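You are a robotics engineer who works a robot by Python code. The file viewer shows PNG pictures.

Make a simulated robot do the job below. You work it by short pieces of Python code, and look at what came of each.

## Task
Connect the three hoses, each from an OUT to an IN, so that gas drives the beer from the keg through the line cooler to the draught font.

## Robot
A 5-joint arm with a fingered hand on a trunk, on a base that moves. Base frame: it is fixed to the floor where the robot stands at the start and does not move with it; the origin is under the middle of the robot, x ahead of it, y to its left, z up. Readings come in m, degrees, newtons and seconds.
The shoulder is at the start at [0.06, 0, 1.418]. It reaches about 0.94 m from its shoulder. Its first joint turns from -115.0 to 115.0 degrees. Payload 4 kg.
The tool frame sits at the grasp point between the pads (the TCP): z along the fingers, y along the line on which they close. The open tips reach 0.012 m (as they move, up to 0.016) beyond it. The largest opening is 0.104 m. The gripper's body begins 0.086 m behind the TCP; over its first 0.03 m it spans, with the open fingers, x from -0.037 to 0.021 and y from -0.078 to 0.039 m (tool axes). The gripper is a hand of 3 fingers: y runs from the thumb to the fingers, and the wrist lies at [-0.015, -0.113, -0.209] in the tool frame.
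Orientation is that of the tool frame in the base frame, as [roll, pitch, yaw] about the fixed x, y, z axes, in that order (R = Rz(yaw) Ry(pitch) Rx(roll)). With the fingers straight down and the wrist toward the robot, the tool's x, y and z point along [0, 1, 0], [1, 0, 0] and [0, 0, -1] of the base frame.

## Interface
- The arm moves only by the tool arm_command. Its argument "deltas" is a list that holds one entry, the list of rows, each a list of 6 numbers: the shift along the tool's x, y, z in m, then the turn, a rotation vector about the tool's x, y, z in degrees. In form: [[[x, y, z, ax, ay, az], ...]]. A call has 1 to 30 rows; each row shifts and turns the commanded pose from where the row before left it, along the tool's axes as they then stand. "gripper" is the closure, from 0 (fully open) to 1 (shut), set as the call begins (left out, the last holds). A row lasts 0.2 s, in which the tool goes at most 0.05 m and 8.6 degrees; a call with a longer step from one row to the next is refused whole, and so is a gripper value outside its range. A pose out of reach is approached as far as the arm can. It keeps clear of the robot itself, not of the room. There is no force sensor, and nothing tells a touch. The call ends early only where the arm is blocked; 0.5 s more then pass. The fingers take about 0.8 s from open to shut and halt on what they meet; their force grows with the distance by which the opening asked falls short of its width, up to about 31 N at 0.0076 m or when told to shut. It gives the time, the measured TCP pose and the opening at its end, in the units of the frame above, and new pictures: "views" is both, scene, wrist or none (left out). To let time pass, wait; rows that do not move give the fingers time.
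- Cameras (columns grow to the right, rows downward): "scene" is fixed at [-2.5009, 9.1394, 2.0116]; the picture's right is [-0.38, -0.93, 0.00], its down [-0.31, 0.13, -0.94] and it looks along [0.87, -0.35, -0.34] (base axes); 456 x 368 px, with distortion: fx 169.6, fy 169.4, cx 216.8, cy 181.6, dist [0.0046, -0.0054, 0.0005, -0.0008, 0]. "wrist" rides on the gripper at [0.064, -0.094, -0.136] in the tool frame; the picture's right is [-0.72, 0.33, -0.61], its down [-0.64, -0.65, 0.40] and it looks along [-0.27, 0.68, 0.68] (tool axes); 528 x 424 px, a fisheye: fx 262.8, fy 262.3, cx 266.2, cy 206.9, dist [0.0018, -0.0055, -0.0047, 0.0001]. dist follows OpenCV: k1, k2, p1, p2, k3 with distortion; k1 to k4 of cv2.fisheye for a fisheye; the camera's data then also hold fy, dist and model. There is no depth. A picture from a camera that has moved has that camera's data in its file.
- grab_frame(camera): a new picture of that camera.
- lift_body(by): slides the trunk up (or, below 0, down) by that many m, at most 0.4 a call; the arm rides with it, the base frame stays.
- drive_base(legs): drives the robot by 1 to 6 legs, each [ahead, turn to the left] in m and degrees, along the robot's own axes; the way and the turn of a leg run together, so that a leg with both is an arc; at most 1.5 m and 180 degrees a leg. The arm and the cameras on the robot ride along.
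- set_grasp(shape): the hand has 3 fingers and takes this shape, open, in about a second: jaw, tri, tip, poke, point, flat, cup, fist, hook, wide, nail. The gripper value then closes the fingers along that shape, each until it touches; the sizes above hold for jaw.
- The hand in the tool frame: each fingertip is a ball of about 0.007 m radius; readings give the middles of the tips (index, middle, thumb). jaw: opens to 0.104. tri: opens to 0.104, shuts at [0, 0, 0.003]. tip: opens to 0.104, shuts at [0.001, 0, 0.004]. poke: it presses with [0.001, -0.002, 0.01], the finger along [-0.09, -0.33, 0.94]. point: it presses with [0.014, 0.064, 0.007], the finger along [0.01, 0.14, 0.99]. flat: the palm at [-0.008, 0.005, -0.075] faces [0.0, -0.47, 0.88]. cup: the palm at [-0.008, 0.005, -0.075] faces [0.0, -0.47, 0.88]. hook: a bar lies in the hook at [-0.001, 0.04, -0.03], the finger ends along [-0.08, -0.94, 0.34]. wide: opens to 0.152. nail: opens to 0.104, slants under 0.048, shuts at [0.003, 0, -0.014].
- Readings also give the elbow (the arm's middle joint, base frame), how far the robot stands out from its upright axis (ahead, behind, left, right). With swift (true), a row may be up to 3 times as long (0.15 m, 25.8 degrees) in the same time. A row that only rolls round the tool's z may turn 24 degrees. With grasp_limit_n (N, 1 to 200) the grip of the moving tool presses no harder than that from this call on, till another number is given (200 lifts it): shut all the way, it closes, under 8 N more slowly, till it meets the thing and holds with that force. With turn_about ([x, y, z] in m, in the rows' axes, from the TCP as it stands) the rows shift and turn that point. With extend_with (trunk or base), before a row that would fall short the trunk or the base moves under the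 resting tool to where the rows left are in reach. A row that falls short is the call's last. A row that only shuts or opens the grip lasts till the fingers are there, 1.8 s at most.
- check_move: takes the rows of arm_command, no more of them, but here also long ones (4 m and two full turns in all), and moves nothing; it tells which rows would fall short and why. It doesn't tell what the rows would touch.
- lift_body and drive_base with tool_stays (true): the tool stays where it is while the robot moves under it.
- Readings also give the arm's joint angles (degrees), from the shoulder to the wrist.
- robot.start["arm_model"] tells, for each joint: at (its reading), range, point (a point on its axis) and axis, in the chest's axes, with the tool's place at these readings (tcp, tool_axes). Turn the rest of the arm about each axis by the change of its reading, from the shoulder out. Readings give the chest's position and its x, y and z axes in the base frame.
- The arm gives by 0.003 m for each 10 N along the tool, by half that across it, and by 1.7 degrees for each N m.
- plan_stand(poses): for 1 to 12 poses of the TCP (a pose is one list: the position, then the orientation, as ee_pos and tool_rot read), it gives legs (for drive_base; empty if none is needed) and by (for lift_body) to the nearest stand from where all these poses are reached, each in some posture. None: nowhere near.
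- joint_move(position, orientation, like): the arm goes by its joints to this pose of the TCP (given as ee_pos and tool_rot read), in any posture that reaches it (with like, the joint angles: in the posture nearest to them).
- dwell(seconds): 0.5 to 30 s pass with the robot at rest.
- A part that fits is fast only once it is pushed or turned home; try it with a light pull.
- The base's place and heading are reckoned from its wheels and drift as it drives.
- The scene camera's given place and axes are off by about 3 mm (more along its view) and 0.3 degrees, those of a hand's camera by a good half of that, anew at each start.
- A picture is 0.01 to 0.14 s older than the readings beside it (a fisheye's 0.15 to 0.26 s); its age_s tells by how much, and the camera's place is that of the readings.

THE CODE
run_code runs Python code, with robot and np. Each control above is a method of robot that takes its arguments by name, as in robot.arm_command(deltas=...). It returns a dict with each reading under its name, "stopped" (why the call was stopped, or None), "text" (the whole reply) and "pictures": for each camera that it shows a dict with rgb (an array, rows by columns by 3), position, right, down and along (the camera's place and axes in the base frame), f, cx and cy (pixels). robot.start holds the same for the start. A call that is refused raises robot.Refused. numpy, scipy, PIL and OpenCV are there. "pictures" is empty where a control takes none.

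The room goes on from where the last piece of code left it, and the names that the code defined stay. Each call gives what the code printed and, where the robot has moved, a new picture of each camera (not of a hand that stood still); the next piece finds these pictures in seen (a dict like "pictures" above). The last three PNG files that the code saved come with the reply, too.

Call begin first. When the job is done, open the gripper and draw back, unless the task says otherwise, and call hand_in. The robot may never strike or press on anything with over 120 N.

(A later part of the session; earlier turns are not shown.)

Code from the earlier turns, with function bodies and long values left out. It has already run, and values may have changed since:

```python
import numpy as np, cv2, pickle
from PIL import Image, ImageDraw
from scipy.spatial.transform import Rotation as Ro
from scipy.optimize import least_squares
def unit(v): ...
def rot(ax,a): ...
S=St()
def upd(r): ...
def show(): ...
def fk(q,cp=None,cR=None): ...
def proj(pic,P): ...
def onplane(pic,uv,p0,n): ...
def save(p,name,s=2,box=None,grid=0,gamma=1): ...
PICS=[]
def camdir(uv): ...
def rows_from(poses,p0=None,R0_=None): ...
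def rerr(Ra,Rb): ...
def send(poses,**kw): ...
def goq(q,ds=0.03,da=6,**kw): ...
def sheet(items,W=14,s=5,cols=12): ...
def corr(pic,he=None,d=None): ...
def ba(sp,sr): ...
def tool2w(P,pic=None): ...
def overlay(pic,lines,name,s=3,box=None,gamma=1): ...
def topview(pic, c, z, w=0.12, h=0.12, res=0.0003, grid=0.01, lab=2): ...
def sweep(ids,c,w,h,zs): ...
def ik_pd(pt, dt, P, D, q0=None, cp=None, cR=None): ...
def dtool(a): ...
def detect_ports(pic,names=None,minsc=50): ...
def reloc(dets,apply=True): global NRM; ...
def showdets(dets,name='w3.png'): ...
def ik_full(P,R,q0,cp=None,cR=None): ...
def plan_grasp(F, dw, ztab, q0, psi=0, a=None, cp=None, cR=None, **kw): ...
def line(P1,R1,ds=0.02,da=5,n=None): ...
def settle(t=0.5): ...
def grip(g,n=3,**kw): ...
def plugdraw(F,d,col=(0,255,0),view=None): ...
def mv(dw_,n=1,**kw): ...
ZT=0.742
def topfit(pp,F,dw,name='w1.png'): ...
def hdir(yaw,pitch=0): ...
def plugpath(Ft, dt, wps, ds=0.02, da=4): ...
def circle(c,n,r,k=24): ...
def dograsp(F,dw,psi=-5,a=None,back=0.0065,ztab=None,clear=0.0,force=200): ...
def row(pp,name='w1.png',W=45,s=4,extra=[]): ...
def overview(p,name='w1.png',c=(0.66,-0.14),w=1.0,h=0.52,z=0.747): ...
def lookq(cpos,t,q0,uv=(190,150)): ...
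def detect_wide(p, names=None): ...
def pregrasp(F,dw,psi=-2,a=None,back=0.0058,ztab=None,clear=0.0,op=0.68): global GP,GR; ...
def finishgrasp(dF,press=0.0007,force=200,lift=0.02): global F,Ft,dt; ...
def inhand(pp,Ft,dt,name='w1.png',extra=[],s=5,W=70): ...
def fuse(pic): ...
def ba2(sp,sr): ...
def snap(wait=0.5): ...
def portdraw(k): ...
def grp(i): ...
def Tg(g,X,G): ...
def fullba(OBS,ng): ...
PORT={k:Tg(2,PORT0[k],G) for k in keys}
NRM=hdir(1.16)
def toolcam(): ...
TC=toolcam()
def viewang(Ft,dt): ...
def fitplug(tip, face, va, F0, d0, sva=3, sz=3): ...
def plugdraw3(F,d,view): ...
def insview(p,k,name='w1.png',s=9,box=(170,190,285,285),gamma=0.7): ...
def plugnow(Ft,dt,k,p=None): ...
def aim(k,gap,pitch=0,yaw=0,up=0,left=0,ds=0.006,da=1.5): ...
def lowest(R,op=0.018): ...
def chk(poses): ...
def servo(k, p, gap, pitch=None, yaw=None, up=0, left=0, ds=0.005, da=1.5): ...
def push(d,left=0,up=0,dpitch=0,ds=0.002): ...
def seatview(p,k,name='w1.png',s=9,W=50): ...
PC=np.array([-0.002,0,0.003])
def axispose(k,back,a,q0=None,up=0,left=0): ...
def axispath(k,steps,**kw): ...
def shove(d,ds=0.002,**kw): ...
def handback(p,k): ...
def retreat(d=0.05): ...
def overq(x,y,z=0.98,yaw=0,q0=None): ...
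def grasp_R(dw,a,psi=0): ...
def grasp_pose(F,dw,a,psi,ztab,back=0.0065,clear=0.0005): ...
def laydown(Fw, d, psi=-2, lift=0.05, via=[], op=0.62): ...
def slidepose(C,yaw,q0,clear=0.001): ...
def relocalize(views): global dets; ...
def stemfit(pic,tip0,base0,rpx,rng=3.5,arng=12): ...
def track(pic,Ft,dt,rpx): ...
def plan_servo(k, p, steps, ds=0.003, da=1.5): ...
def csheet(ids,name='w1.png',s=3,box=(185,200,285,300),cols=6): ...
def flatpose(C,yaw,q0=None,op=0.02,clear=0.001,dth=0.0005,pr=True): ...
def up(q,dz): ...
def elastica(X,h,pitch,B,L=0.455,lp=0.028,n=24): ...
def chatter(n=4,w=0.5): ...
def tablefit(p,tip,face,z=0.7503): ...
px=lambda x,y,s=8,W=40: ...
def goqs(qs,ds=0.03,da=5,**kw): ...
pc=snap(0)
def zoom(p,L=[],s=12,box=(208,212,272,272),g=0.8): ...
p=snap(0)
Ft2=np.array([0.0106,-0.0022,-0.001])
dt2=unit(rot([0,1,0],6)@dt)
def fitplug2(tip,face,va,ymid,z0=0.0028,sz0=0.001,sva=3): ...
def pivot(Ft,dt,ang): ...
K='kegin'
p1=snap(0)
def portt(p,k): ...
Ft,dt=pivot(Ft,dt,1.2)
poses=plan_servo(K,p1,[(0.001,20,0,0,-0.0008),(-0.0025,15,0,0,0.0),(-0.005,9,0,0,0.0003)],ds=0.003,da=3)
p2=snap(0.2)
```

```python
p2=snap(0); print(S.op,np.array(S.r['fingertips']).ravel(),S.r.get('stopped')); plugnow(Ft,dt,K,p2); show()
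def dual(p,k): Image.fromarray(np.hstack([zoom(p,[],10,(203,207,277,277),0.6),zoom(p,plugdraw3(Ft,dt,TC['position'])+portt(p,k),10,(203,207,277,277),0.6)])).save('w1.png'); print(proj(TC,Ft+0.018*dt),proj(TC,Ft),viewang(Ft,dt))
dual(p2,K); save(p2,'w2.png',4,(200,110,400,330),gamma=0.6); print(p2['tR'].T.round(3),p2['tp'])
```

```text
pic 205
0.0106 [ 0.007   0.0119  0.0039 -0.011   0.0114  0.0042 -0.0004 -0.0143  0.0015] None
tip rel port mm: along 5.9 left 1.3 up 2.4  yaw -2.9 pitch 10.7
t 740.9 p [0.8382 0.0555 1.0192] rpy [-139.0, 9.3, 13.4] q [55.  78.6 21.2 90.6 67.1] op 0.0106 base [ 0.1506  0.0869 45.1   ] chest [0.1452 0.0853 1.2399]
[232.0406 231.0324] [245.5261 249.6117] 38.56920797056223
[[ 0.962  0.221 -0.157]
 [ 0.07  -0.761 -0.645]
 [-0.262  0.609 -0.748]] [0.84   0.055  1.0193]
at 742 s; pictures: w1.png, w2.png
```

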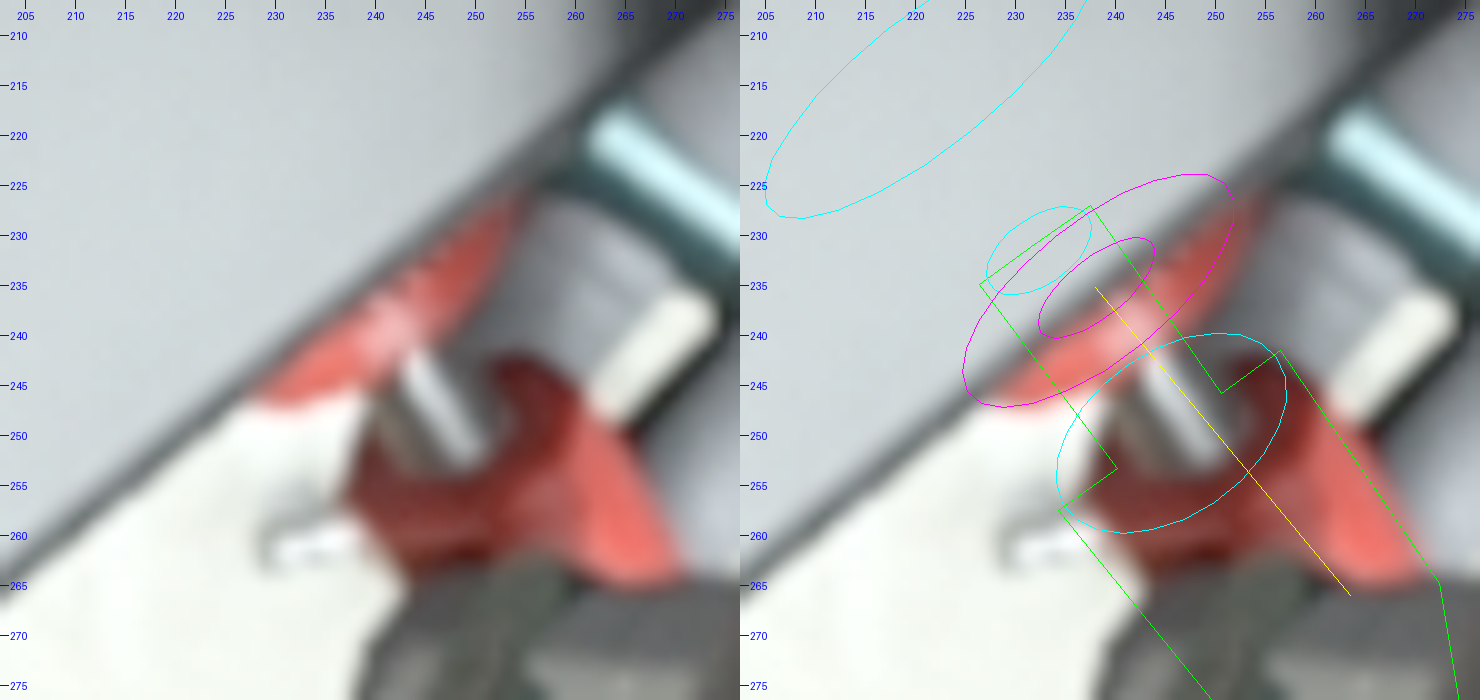

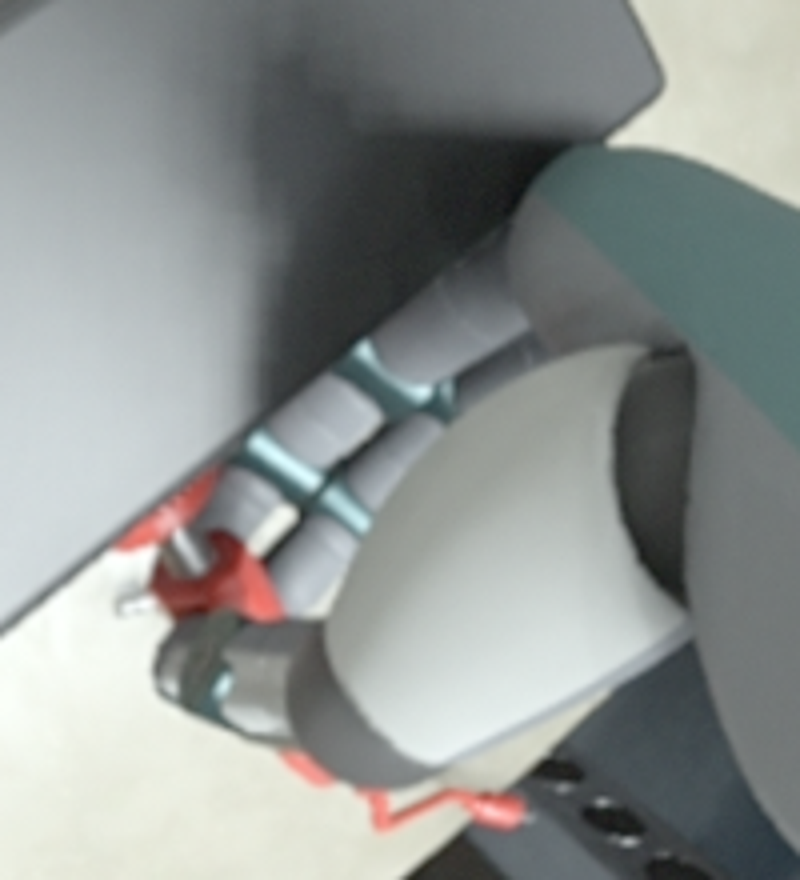

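```python
PG=np.array([0,-0.002,0.0028]); cmdp,cmdR=poses[-1]
def gpose(k,back,a,q0,up=0,left=0,pg=None):
    q,c=ik_pd(PG if pg is None else pg,dtool(a),PORT[k]-NRM*back+[0,0,up]+np.cross([0,0,1],NRM)*left,NRM,q0,cp=np.array([0.1514,0.0851,S.cp[2]]) if False else None); assert c<0.05,(q,c); return q
print('cmd grip',cmdp+cmdR@PG-PORT[K],'act',S.p+S.R@PG-PORT[K])
q1=gpose(K,0.0215,-3,S.q,up=-0.0015); q2=gpose(K,0.019,3,q1,up=-0.0005); print(q1,q2)
def interp(A,B,n):
    rv=Ro.from_matrix(B[1]@A[1].T).as_rotvec(); return [(A[0]+(B[0]-A[0])*t,Ro.from_rotvec(rv*t).as_matrix()@A[1]) for t in np.arange(1,n+1)/n]
poses=interp((cmdp,cmdR),fk(q1),4)+interp(fk(q1),fk(q2),4)
upd(robot.arm_command(deltas=[rows_from(poses,cmdp,cmdR)])); print('err',(S.p-poses[-1][0])*1000,rerr(S.R,poses[-1][1]))
p3=snap(0); print(S.op,np.array(S.r['fingertips']).ravel()); show(); print('grip',p3['tp']+p3['tR']@PG-PORT[K]); dual(p3,K)
```

```text
cmd grip [-0.023  -0.0012 -0.0046] act [-0.0243  0.0021 -0.0028]
[55.0756 63.1131 50.5199 69.1388 76.8678] [54.9917 58.3574 59.6463 59.8828 80.5649]
err [-2.5443  0.9738  1.3186] [0.0233 0.2099 0.3359]
pic 206
0.0101 [ 0.0058  0.011   0.0037 -0.011   0.0114  0.0042 -0.003  -0.0139  0.0025]
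t 743.8 p [0.84   0.0538 1.0231] rpy [-143.4, -2.2, 0.0] q [55.1 56.4 62.6 58.8 80.2] op 0.0101 base [ 0.1509  0.0871 45.1   ] chest [0.1519 0.0855 1.2395]
grip [-0.0211  0.0001  0.0004]
[232.0406 231.0324] [245.5261 249.6117] 38.56920797056223
at 744 s; pictures: scene, wrist, w1.png
```

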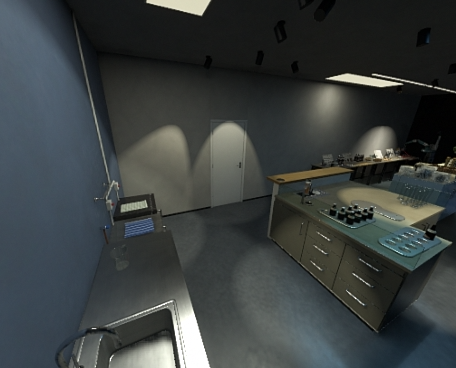

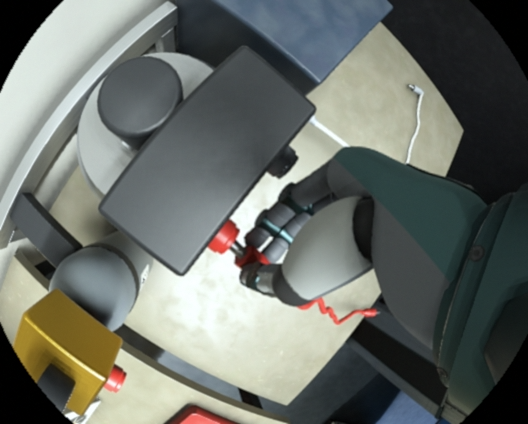

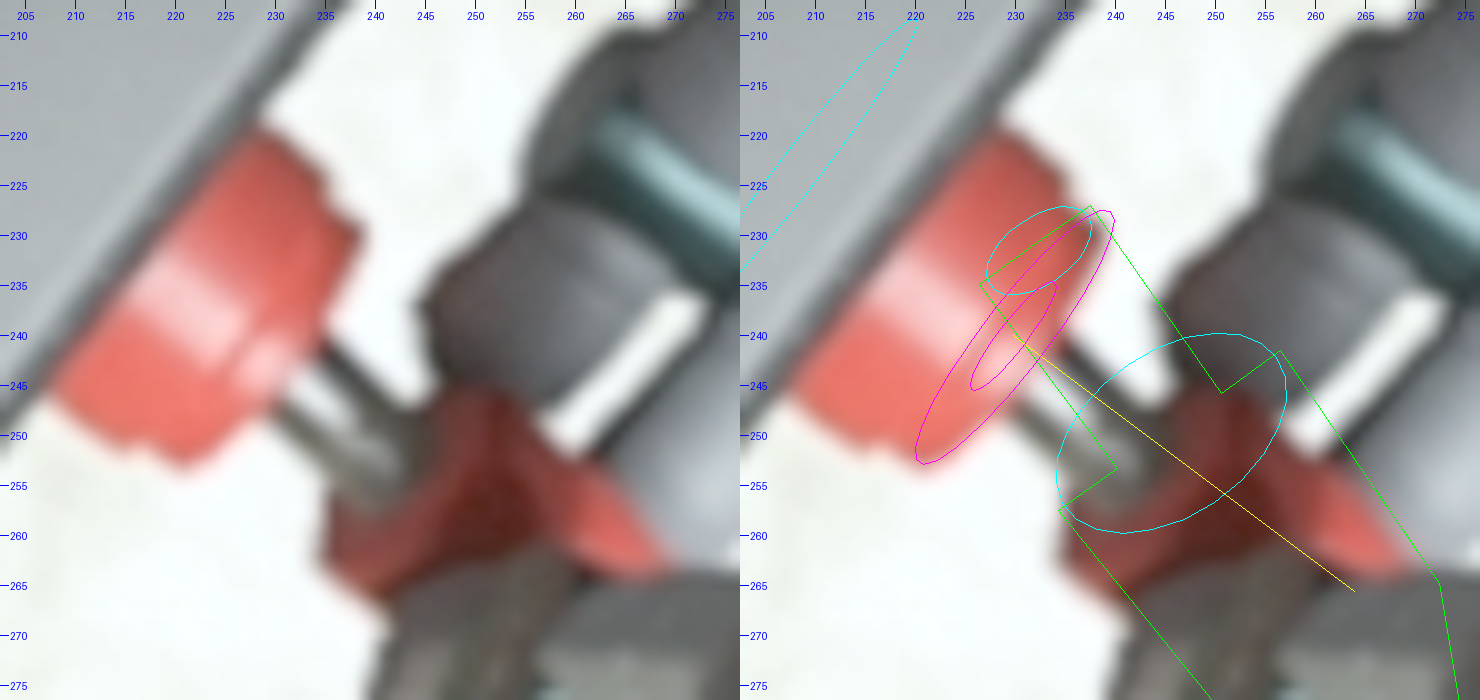

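```python
Fc=onplane(TC,np.array([242,253.5]),np.array([0,-0.0014,0]),np.array([0,1.,0])); print('F in hand',Fc,'rel port',p3['tp']+p3['tR']@Fc-PORT[K])
cmdp,cmdR=poses[-1]
q1=gpose(K,0.019,5,S.q,up=0.0012,left=-0.0018); q2=gpose(K,0.016,8,q1,up=0.0012,left=-0.0018)
poses=interp((cmdp,cmdR),fk(q1),2)+interp(fk(q1),fk(q2),3)
upd(robot.arm_command(deltas=[rows_from(poses,cmdp,cmdR)])); print('err',(S.p-poses[-1][0])*1000,rerr(S.R,poses[-1][1]))
p4=snap(0); print(S.op,np.array(S.r['fingertips']).ravel()); show(); print('grip',p4['tp']+p4['tR']@PG-PORT[K]); dual(p4,K)
```

```text
F in hand [ 0.0078 -0.0014  0.007 ] rel port [-0.0131  0.0021 -0.003 ]
err [-1.2452 -1.4207  0.8062] [-0.0635 -0.1312  0.4625]
pic 207
0.0091 [ 0.006   0.0036  0.0014 -0.0099  0.0057  0.0013 -0.0018 -0.0032 -0.0009]
t 745.3 p [0.8441 0.0497 1.0243] rpy [-143.8, -6.6, -2.8] q [55.1 53.4 68.3 51.6 83.1] op 0.0091 base [ 0.1509  0.0872 45.1   ] chest [0.1529 0.0829 1.2397]
grip [-0.0164 -0.0021  0.0023]
[232.0406 231.0324] [245.5261 249.6117] 38.56920797056223
at 746 s; pictures: scene, wrist, w1.png
```

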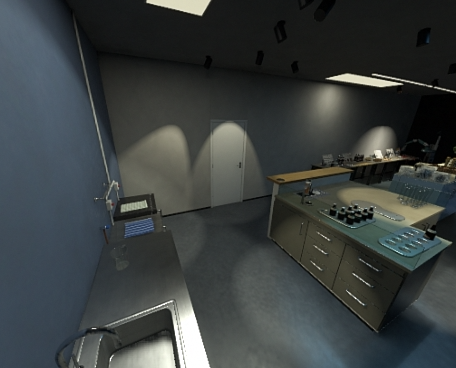

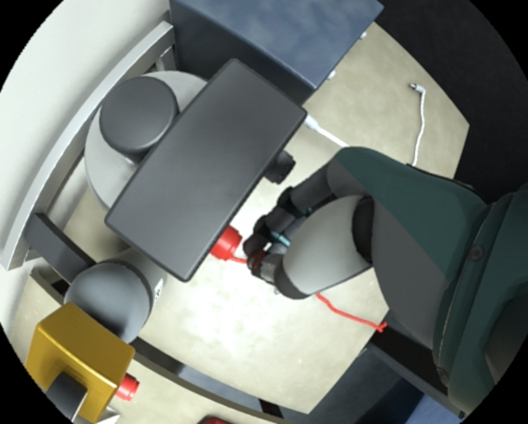

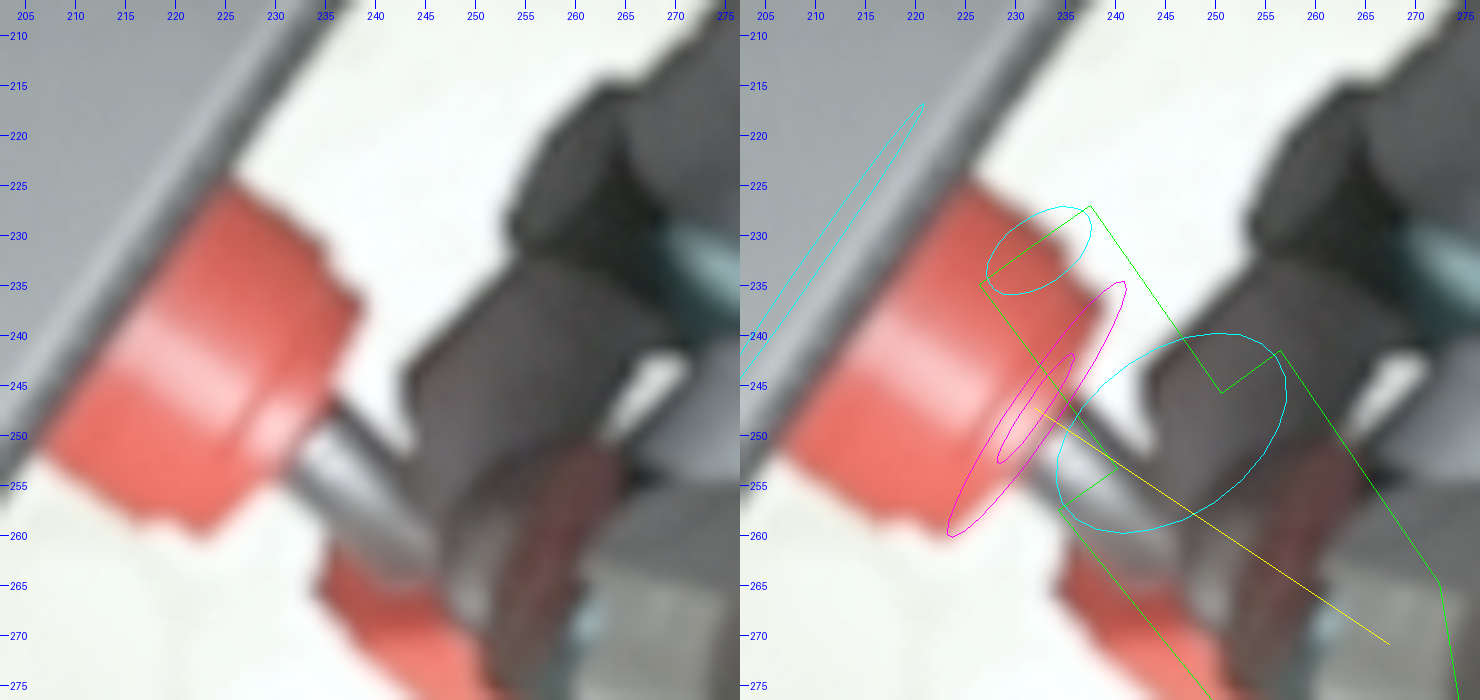

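```python
mv([-0.05,0,0.01],3,gripper=0.62,grasp_limit_n=200)
q=overq(0.66,0.02,0.98,60); goq(q); pA=snap(); overview(pA,'w1.png',c=(0.64,-0.10),h=0.6)
```

```text
err mm [1.  0.2 2.9] deg [-0.11 -0.19  0.2 ]
t 753.5 p [0.661  0.0202 0.9829] rpy [-143.2, 0.0, 60.2] q [61.  41.8 98.8 39.2 14.1] op 0.0352 base [ 0.1509  0.0872 45.1   ] chest [0.1527 0.0829 1.2397]
pic 208
at 754 s; pictures: scene, wrist, w1.png
```

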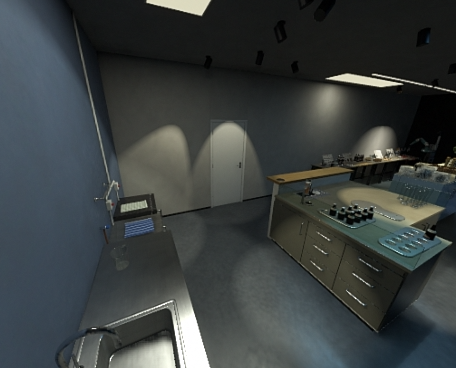

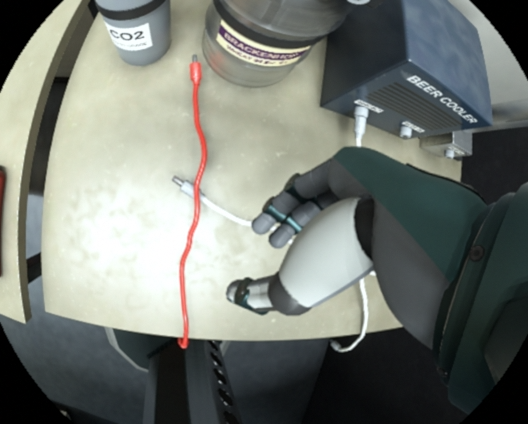

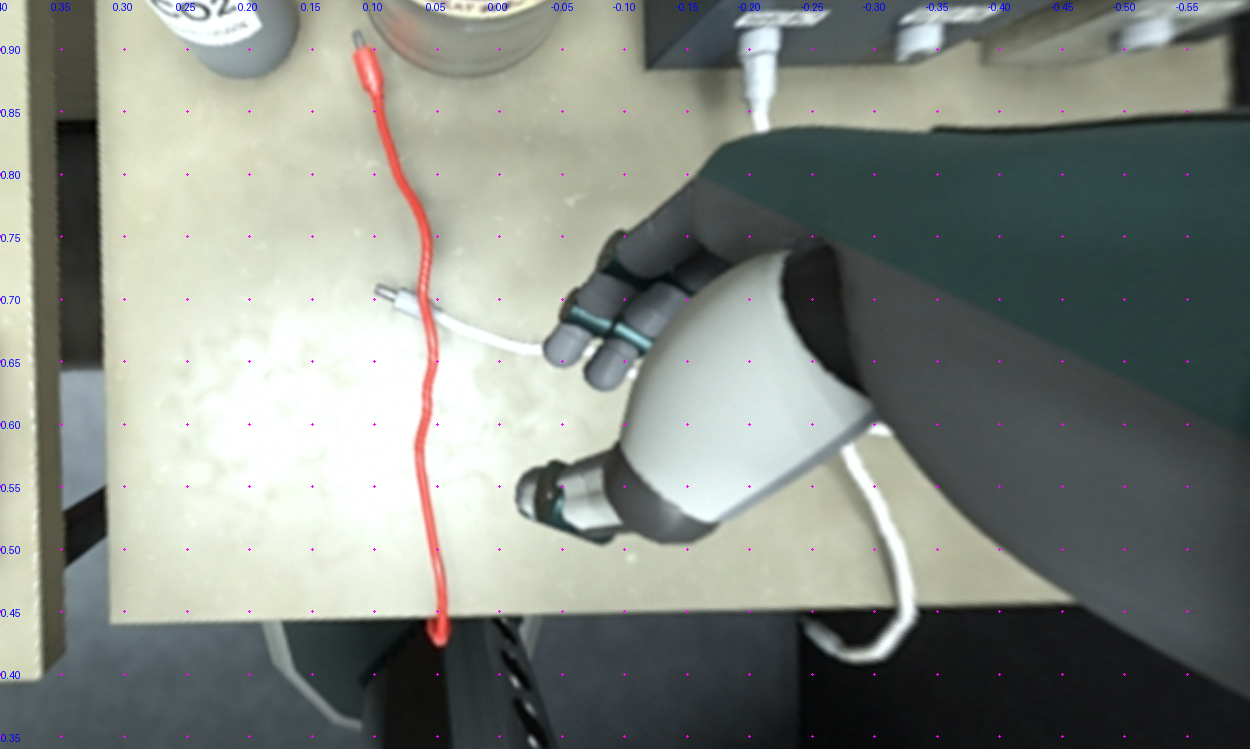

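```python
def csheet2(ids,name,k='coolL',s=3,box=(185,200,285,300),cols=6):
    ims=[]
    for i in ids:
        im=save(PICS[i],None,s,box,gamma=0.7); d=ImageDraw.Draw(im); p=PICS[i]
        d.rectangle([0,0,300,26],fill=(0,0,0)); d.text((2,2),f"{i} tcp {np.round(p['tp'],4)}",fill=(255,255,0)); d.text((2,14),f"xax {np.round(p['tR'][:,0],2)}",fill=(255,255,0)); ims.append(np.array(im))
    while len(ims)%cols: ims.append(np.zeros_like(ims[0]))
    Image.fromarray(np.vstack([np.hstack(ims[i:i+cols]) for i in range(0,len(ims),cols)])).save(name)
csheet2(range(83,107),'w3.png'); print(PC)
```

```text
[-0.002  0.     0.003]
at 754 s; pictures: w3.png
```

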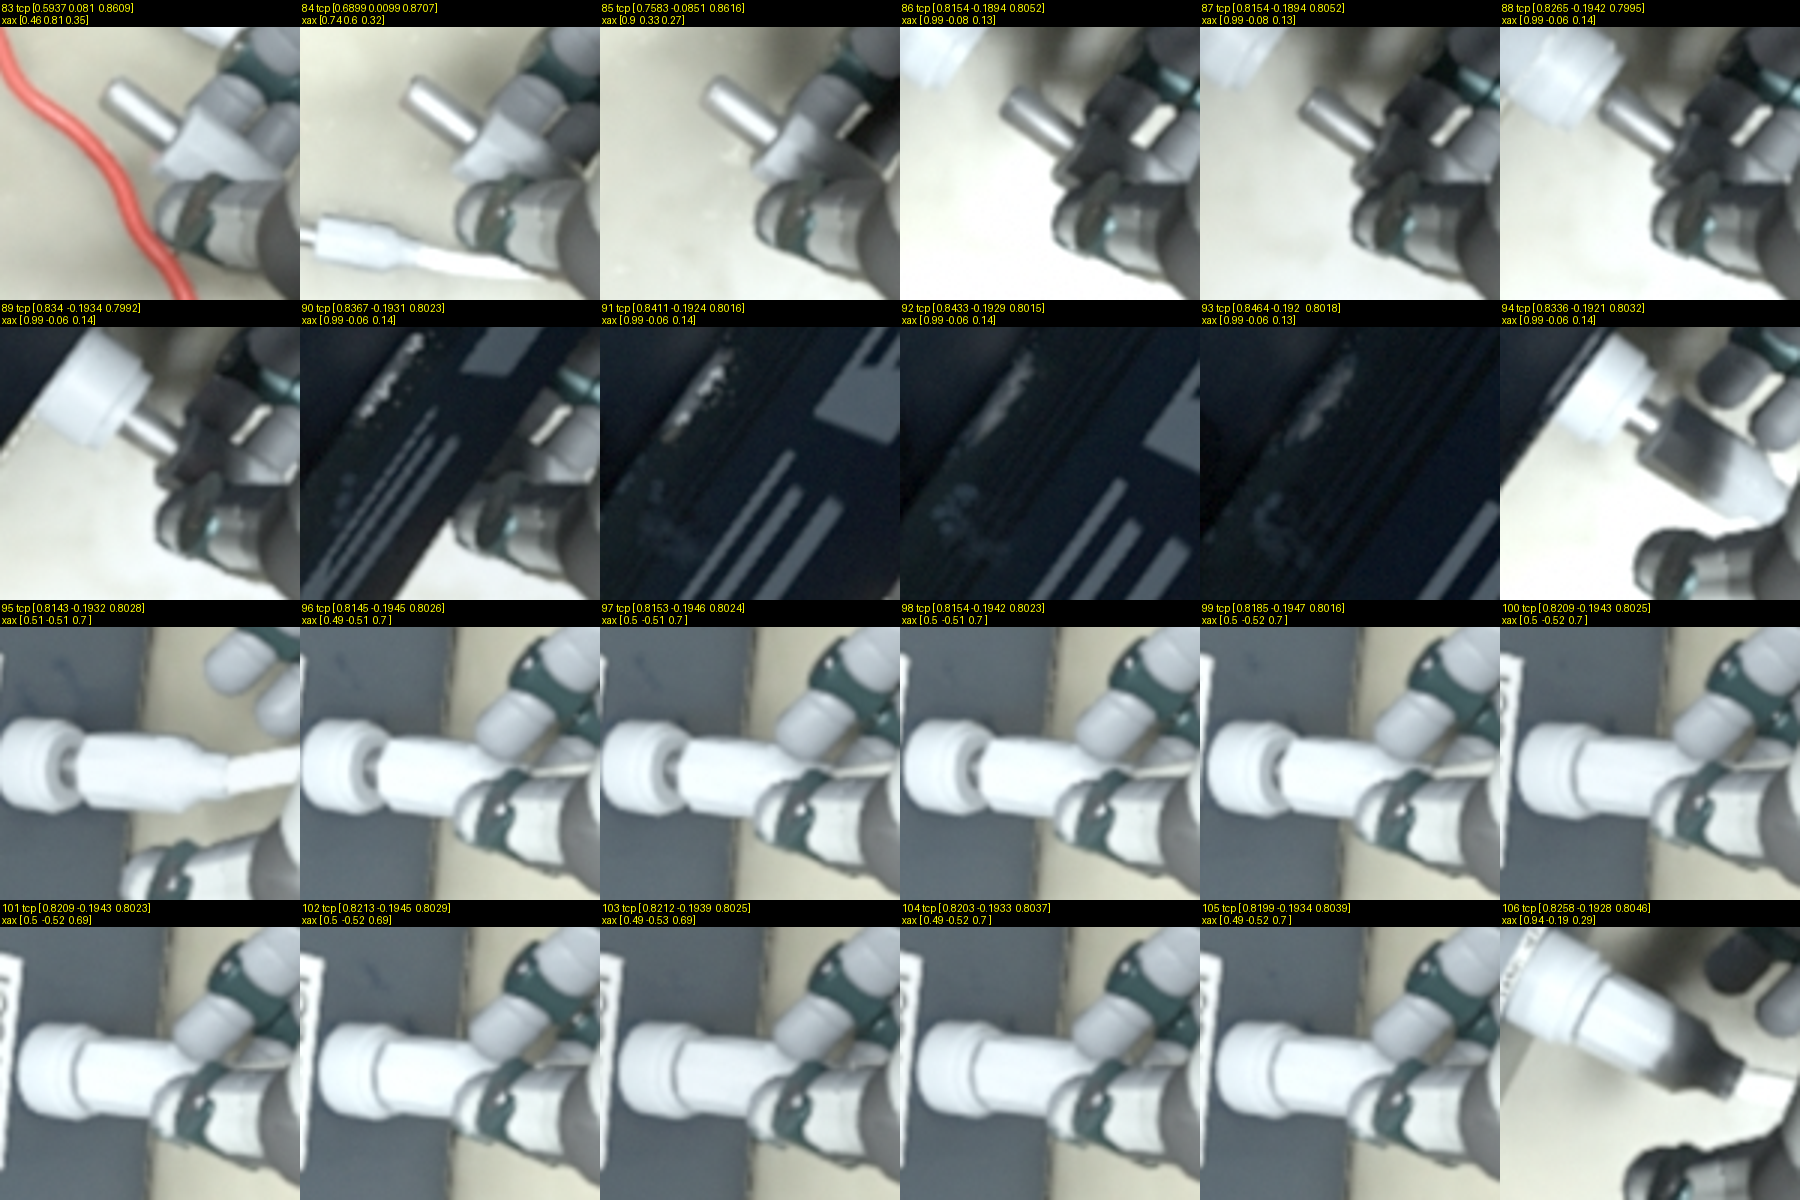

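```python
upd(robot.lift_body(by=0.12)); show()
def pushpose(x,y,clear=0.001,q0=None):
    az=np.degrees(np.arctan2(y-S.cp[1],x-S.cp[0])); return flatpose((x,y),az+90,q0,op=0.0,clear=clear,dth=0.0005)
WP=[pushpose(x,y) for x,y in [(0.54,0.095),(0.54,0.03),(0.54,-0.04),(0.545,-0.10),(0.55,-0.15)]]
qs=[S.q,up(WP[0][0],0.10),up(WP[0][0],0.02)]+[w[0] for w in WP]
print(chk([fk(q) for q in qs[1:]]))
```

```text
t 758.3 p [0.6611 0.0192 1.1011] rpy [-143.2, -0.1, 59.9] q [61.1 41.8 98.8 39.2 14.2] op 0.0352 base [ 0.1509  0.0872 45.1   ] chest [0.1525 0.0856 1.3591]
[ 51.9  95.  110.  -66.3 -10.1] a -6.7 cost 0.0 tips z [0.008  0.0097 0.0085]
[ 62.1  94.5 108.7 -65.  -11. ] a -7.3 cost 0.0 tips z [0.008  0.0099 0.0085]
[ 72.1  93.4 105.9 -61.1 -11.2] a -7.5 cost 0.0 tips z [0.008  0.01   0.0085]
[ 79.2  92.3 101.5 -55.5 -10.9] a -7.2 cost 0.0 tips z [0.008  0.0099 0.0085]
[ 84.1  91.8  96.7 -49.9 -10.4] a -6.9 cost 0.0 tips z [0.008  0.0098 0.0085]
every row is in reach
True
at 758 s; pictures: scene, wrist
```

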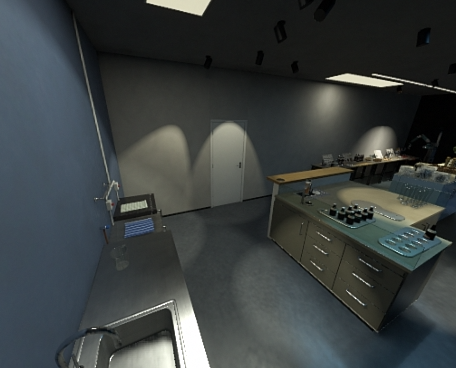

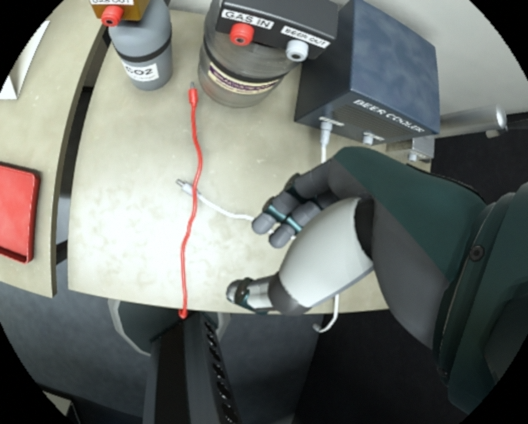

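```python
goqs(qs[:3],gripper=0.98,grasp_limit_n=10); settle(); goqs([S.q,qs[3]],ds=0.006); r=settle(); print('tips z',tool2w(r['fingertips'])[:,2])
goqs([S.q]+qs[4:6],ds=0.012); p=snap()
```

```text
err mm [-1.1  0.3  0.5] deg [0.04 0.2  0.04]
  err mm [-1.4 -0.6  0.1] deg [-0.06  0.2  -0.06]
tips z [0.7499 0.7524 0.7502]
  err mm [ 0.3 -1.7  1. ] deg [-0.01 -0.23 -0.06]
pic 209
at 769 s; pictures: scene, wrist
```

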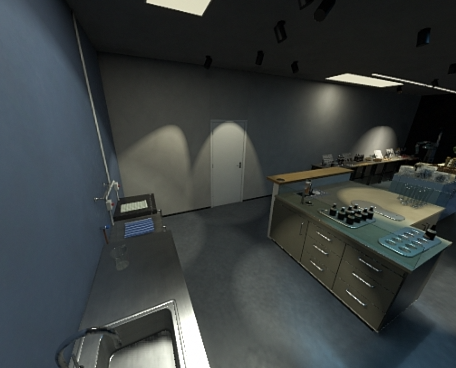

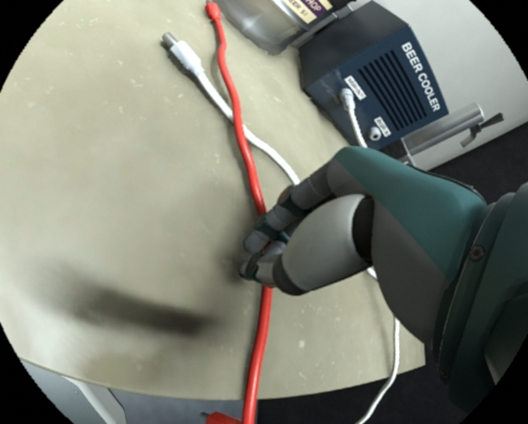

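```python
goqs([S.q]+qs[6:],ds=0.012); p=snap(0); save(p,'w2.png',1)
mv([0.0,0.012,0.0],1); mv([0,0,0.08],2)
q=overq(0.62,-0.16,1.0,55); goq(q,gripper=0.6); pA=snap(); overview(pA,'w1.png',c=(0.64,-0.10),h=0.6)
```

```text
err mm [ 1.6 -1.7  1.7] deg [-0.26  0.04  0.15]
pic 210
  err mm [0.2 3.9 0.3] deg [-0.01 -0.02 -0.7 ]
t 779.7 p [ 0.6202 -0.1561  1.0003] rpy [-143.1, 0.0, 54.3] q [80.6 58.8 85.6 35.5  0.3] op 0.04 base [ 0.1509  0.0872 45.1   ] chest [0.1527 0.0853 1.3591]
pic 211
at 780 s; pictures: scene, wrist, w2.png, w1.png
```

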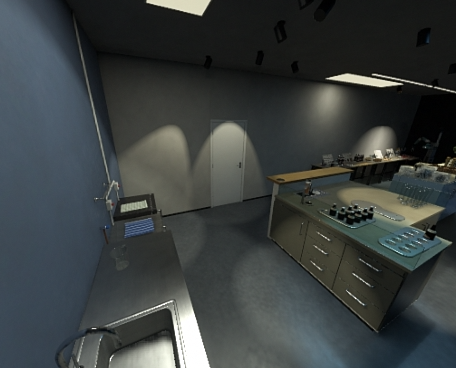

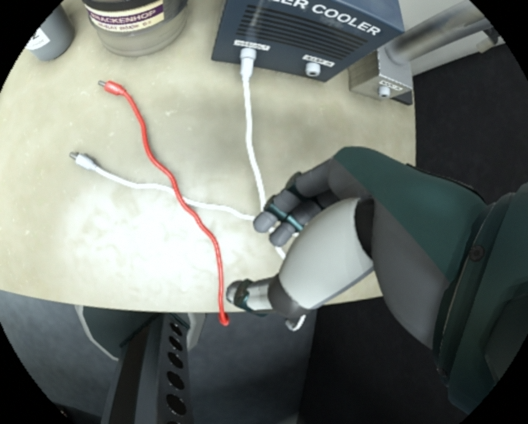

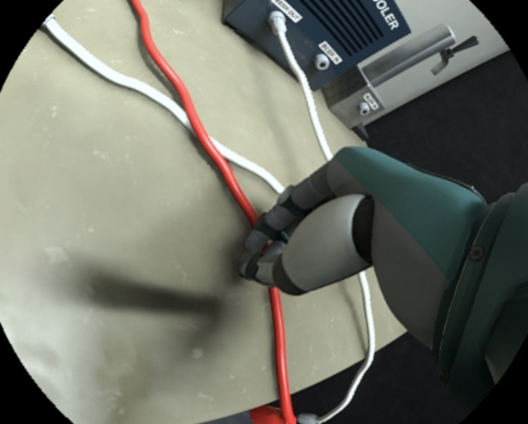

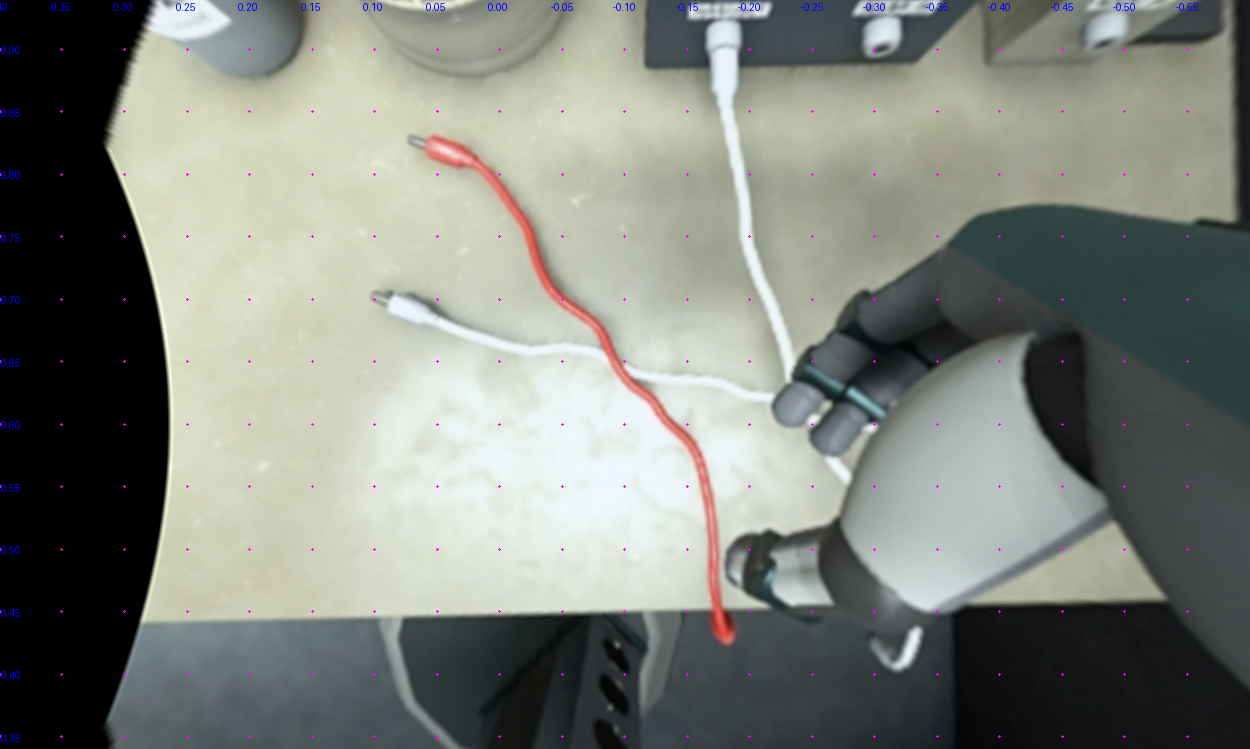

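```python
upd(robot.lift_body(by=-0.12))
qa,Pa,Ra=flatpose((0.817,0.041),72,dth=0.0005,op=0.017)
qb,_,_=flatpose((0.76,0.03),72,dth=0.0005,op=0.017)
goqs([S.q,up(qb,0.10),up(qa,0.05),up(qa,0.022)],ds=0.025,gripper=0.72); settle()
p=snap()
Image.fromarray(topview(p,(0.82,0.04),0.7503,0.10,0.10,0.000125,0.01,1)).save('w1.png')
```

```text
[ 54.9  78.2  81.1 -19.8  10.3] a 6.7 cost 0.0 tips z [0.0102 0.008  0.0085]
[ 56.8  74.5  93.3 -27.5   8. ] a 5.1 cost 0.0 tips z [0.0097 0.008  0.0085]
  err mm [-1.   1.5 -0.4] deg [-0.32 -0.04  0.24]
pic 212
at 787 s; pictures: scene, wrist, w1.png
```

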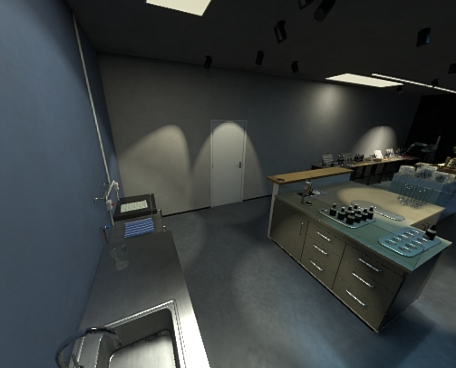

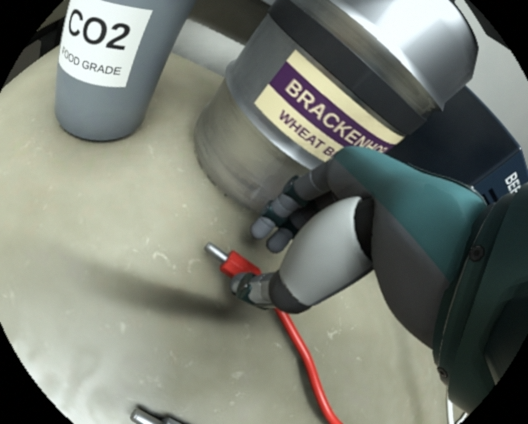

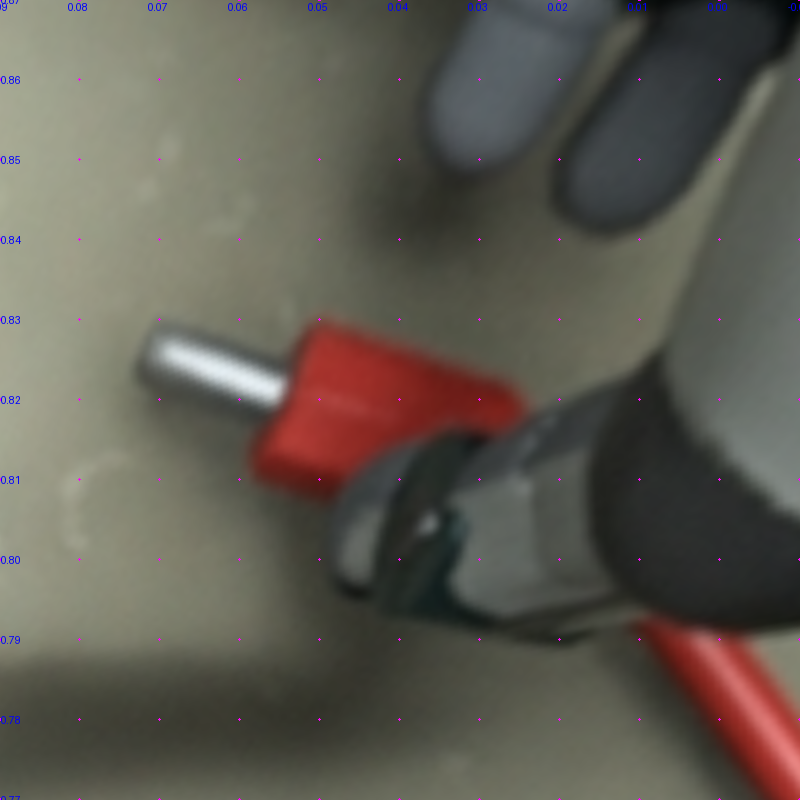

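```python
F=np.array([0.8205,0.0545,0.7503]); dw=hdir(72.5); C=F-0.0135*dw
qa,Pa,Ra=flatpose(C,72,dth=0.0003,op=0.017,clear=0.0003)
send(line(Pa+[0,0,0.006],Ra,ds=0.006,da=2),gripper=0.72); send(line(Pa,Ra,ds=0.003)); r=settle(); print('tips z',tool2w(r['fingertips'])[:,2])
p1=snap(0); Ft=p1['tR'].T@(F-p1['tp']); dt=p1['tR'].T@dw; print(Ft,dt)
grip(1,6,grasp_limit_n=3); p2=snap(0)
row([p1,p2],W=45,s=8)
BODY=np.array([[-0.028,-0.052,-0.09],[-0.028,0.04,-0.06],[-0.037,-0.078,-0.086],[-0.02,-0.06,-0.05],[-0.015,-0.113,-0.209]])
q=qa
for y in (66,60,55,50,46,43,40):
    q,P_,R_=flatpose(C,y,q,dth=0.0,op=0.015,clear=0.001); print('   axis z',((P_+R_@[-0.0012,0,0.0035])[2]-ZT).round(4),'body',((P_+BODY@R_.T)[:,2]-ZT).round(3))
```

```text
[ 54.9  78.3  81.4 -20.6  10.4] a 6.8 cost 0.0 tips z [0.0095 0.0073 0.0076]
  err mm [-0.2  0.1  0.6] deg [ 0.29  0.19 -0.17]
  err mm [-1.1 -0.2  0.4] deg [ 0.17 -0.19 -0.21]
tips z [0.7516 0.7493 0.7499]
pic 213
[0.013  0.0004 0.005 ] [ 0.9926 -0.0121  0.1207]
opening 0.0118 [ 0.0063  0.0135  0.0042 -0.0107  0.0127  0.0043  0.0006 -0.0159  0.0031]
pic 214
[ 55.3  78.8  83.6 -26.9  17.4] a 12.2 cost 0.0 tips z [0.0117 0.008  0.008 ]
   axis z 0.0089 body [0.089 0.069 0.08  0.051 0.201]
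[ 55.6  79.8  85.2 -33.1  24.6] a 18.2 cost 0.0 tips z [0.0134 0.008  0.008 ]
   axis z 0.0093 body [0.082 0.066 0.072 0.045 0.189]
[ 55.9  81.1  86.3 -39.3  30.6] a 24.0 cost 0.0 tips z [0.0149 0.008  0.008 ]
   axis z 0.0097 body [0.074 0.063 0.063 0.04  0.176]
[ 56.1  83.1  86.8 -46.4  36.6] a 30.5 cost 0.0 tips z [0.0165 0.008  0.008 ]
   axis z 0.0101 body [0.065 0.058 0.052 0.034 0.16 ]
[ 56.2  85.4  86.6 -52.8  41.5] a 36.5 cost 0.0 tips z [0.0179 0.008  0.008 ]
   axis z 0.0105 body [0.056 0.054 0.042 0.028 0.143]
[ 56.4  87.6  85.8 -58.   45.2] a 41.5 cost 0.0 tips z [0.0189 0.008  0.008 ]
   axis z 0.0108 body [0.048 0.05  0.033 0.022 0.128]
[ 56.4  90.2  84.4 -63.3  49. ] a 46.9 cost 0.0 tips z [0.0199 0.008  0.008 ]
   axis z 0.011 body [0.04  0.045 0.024 0.017 0.111]
at 791 s; pictures: scene, wrist, w1.png
```

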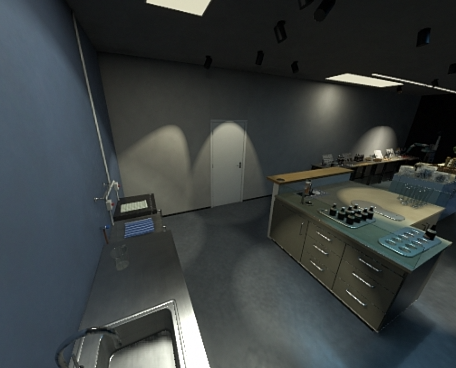

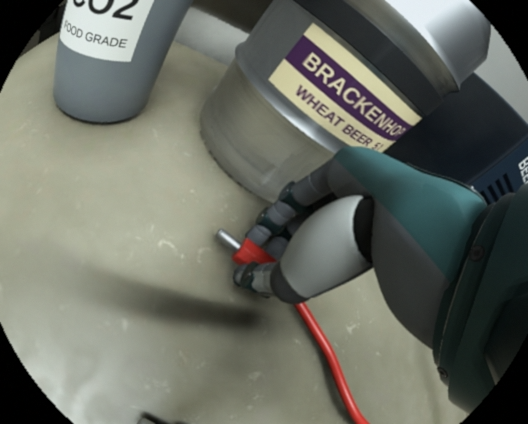

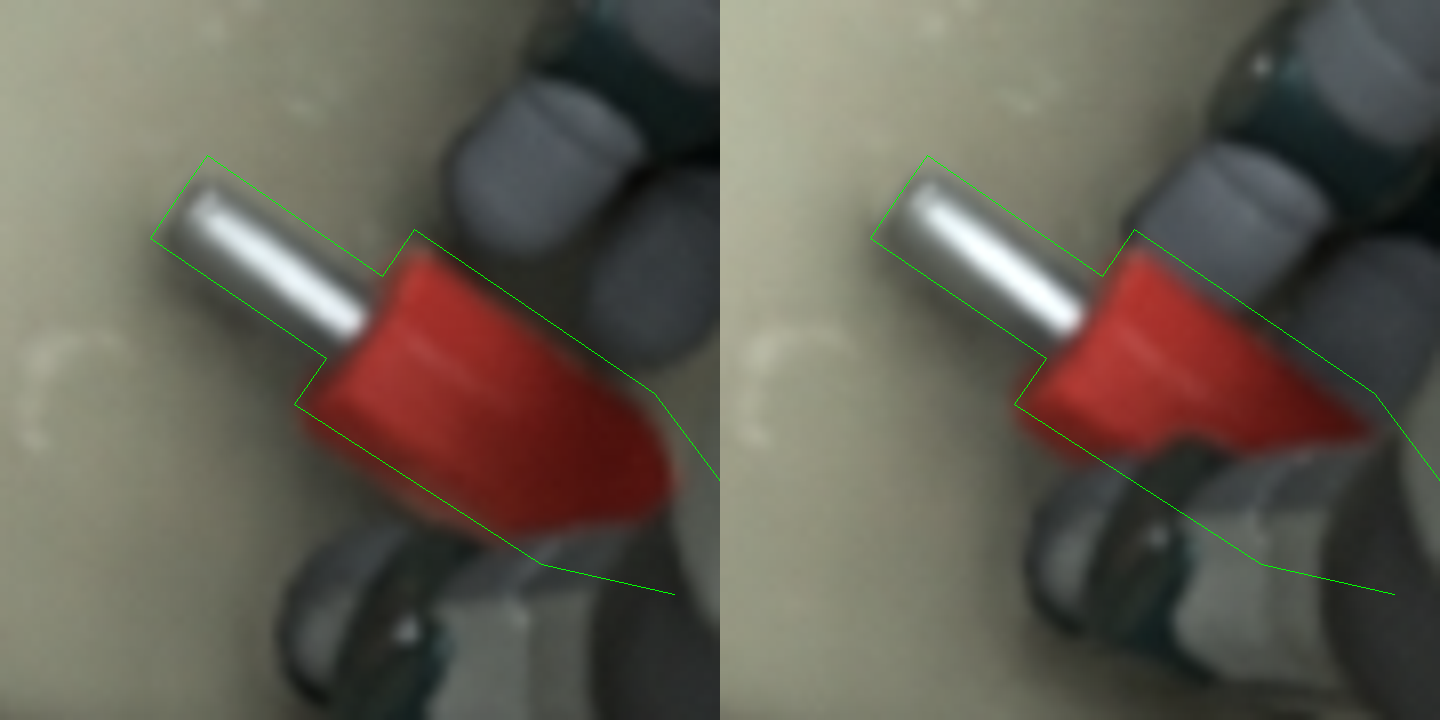

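```python
pp=[]; q=S.q
for ys in ((66,60),(55,50),(46,43),(40,)):
    qs=[S.q]
    for y in ys:
        q=flatpose(C+np.array([0,0.0003*(72-y),0]),y,q,dth=0.0,op=0.015,clear=0.0008,pr=False)[0]; qs.append(q)
    goqs(qs,ds=0.004,da=3); pp.append(snap(0)); print(S.op,np.array(S.r['fingertips']).ravel(),'tips z',tool2w(S.r['fingertips'])[:,2])
Image.fromarray(np.hstack([np.array(save(x,None,4,(185,205,295,305),gamma=0.7)) for x in pp])).save('w1.png')
```

```text
err mm [-1.5  0.9  1. ] deg [-0.49  0.52  0.76]
pic 215
0.0114 [ 0.0063  0.0135  0.0042 -0.0107  0.0127  0.0043 -0.0009 -0.0155  0.0027] tips z [0.7556 0.7502 0.7508]
  err mm [ 1.6 -0.4  0.4] deg [ 0.17 -0.19 -0.24]
pic 216
0.0114 [ 0.0061  0.0146  0.0047 -0.0107  0.0127  0.0043  0.001  -0.0144  0.003 ] tips z [0.7582 0.7495 0.7509]
  err mm [-1.7 -1.6  0.3] deg [-0.26 -0.33 -0.12]
pic 217
0.0115 [ 0.0061  0.0146  0.0047 -0.0109  0.0141  0.0043  0.0004 -0.0137  0.0034] tips z [0.7607 0.7497 0.7505]
  err mm [-0.9 -0.9 -0.6] deg [ 0.1   0.08 -0.07]
pic 218
0.0115 [ 0.0061  0.0146  0.0047 -0.0116  0.0131  0.004   0.0005 -0.0151  0.0032] tips z [0.7608 0.7481 0.7496]
at 797 s; pictures: scene, wrist, w1.png
```

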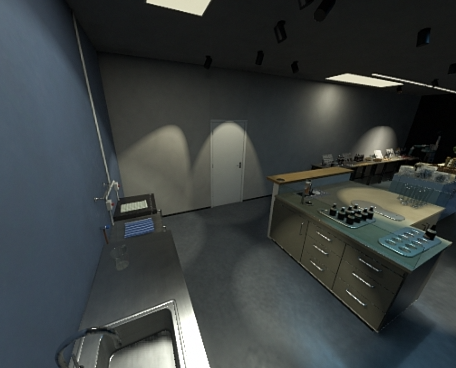

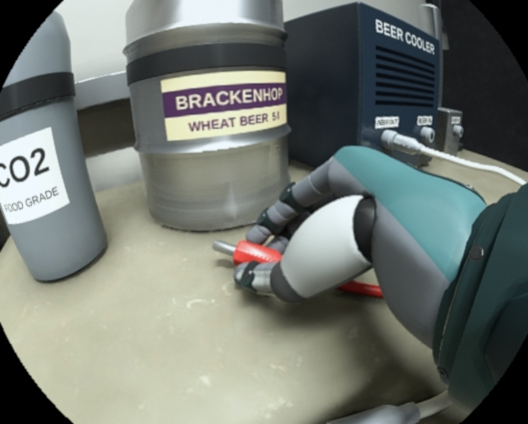

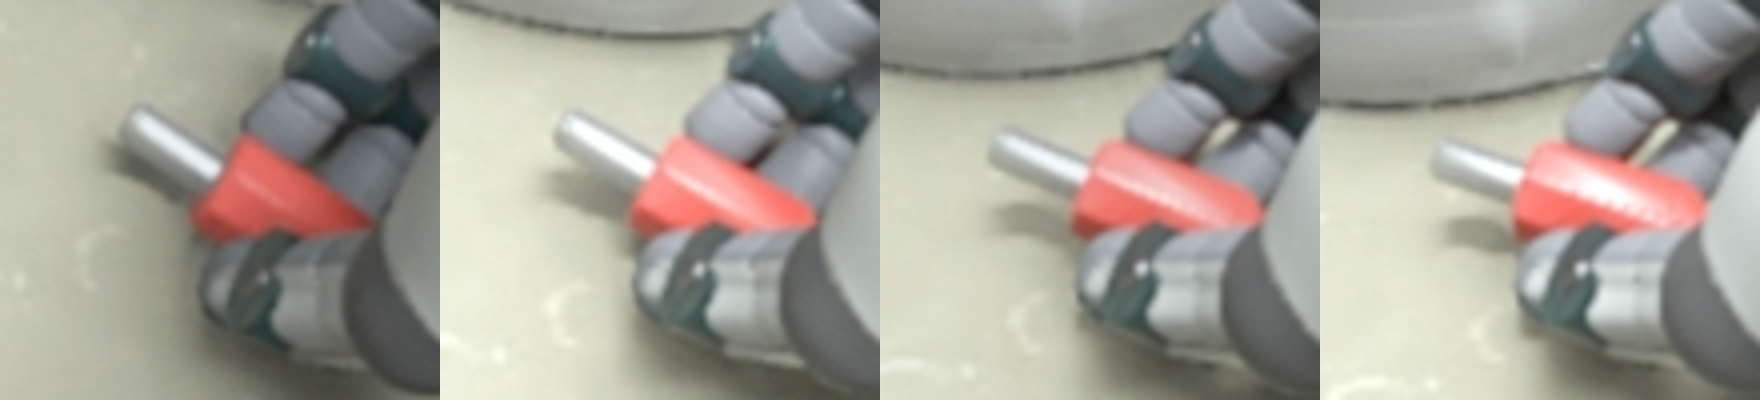

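```python
p=snap(0.5); BOX=(203,222,293,282)
def tipsdraw(tips=None):
    T=np.array(S.r['fingertips'] if tips is None else tips); return [(circle(t,unit(TC['position']-t),0.007),(255,255,0)) for t in T]
Ft=np.array([0.011,-0.001,0.0115]); dt=dtool(33)
Image.fromarray(np.vstack([zoom(p,[],10,BOX,0.8),zoom(p,plugdraw3(Ft,dt,TC['position'])+tipsdraw(),10,BOX,0.8)])).save('w1.png'); print(proj(TC,Ft+0.018*dt),proj(TC,Ft),viewang(Ft,dt))
```

```text
pic 219
[212.0579 243.0892] [235.298  252.1122] -11.490879580814367
at 799 s; pictures: scene, wrist, w1.png
```

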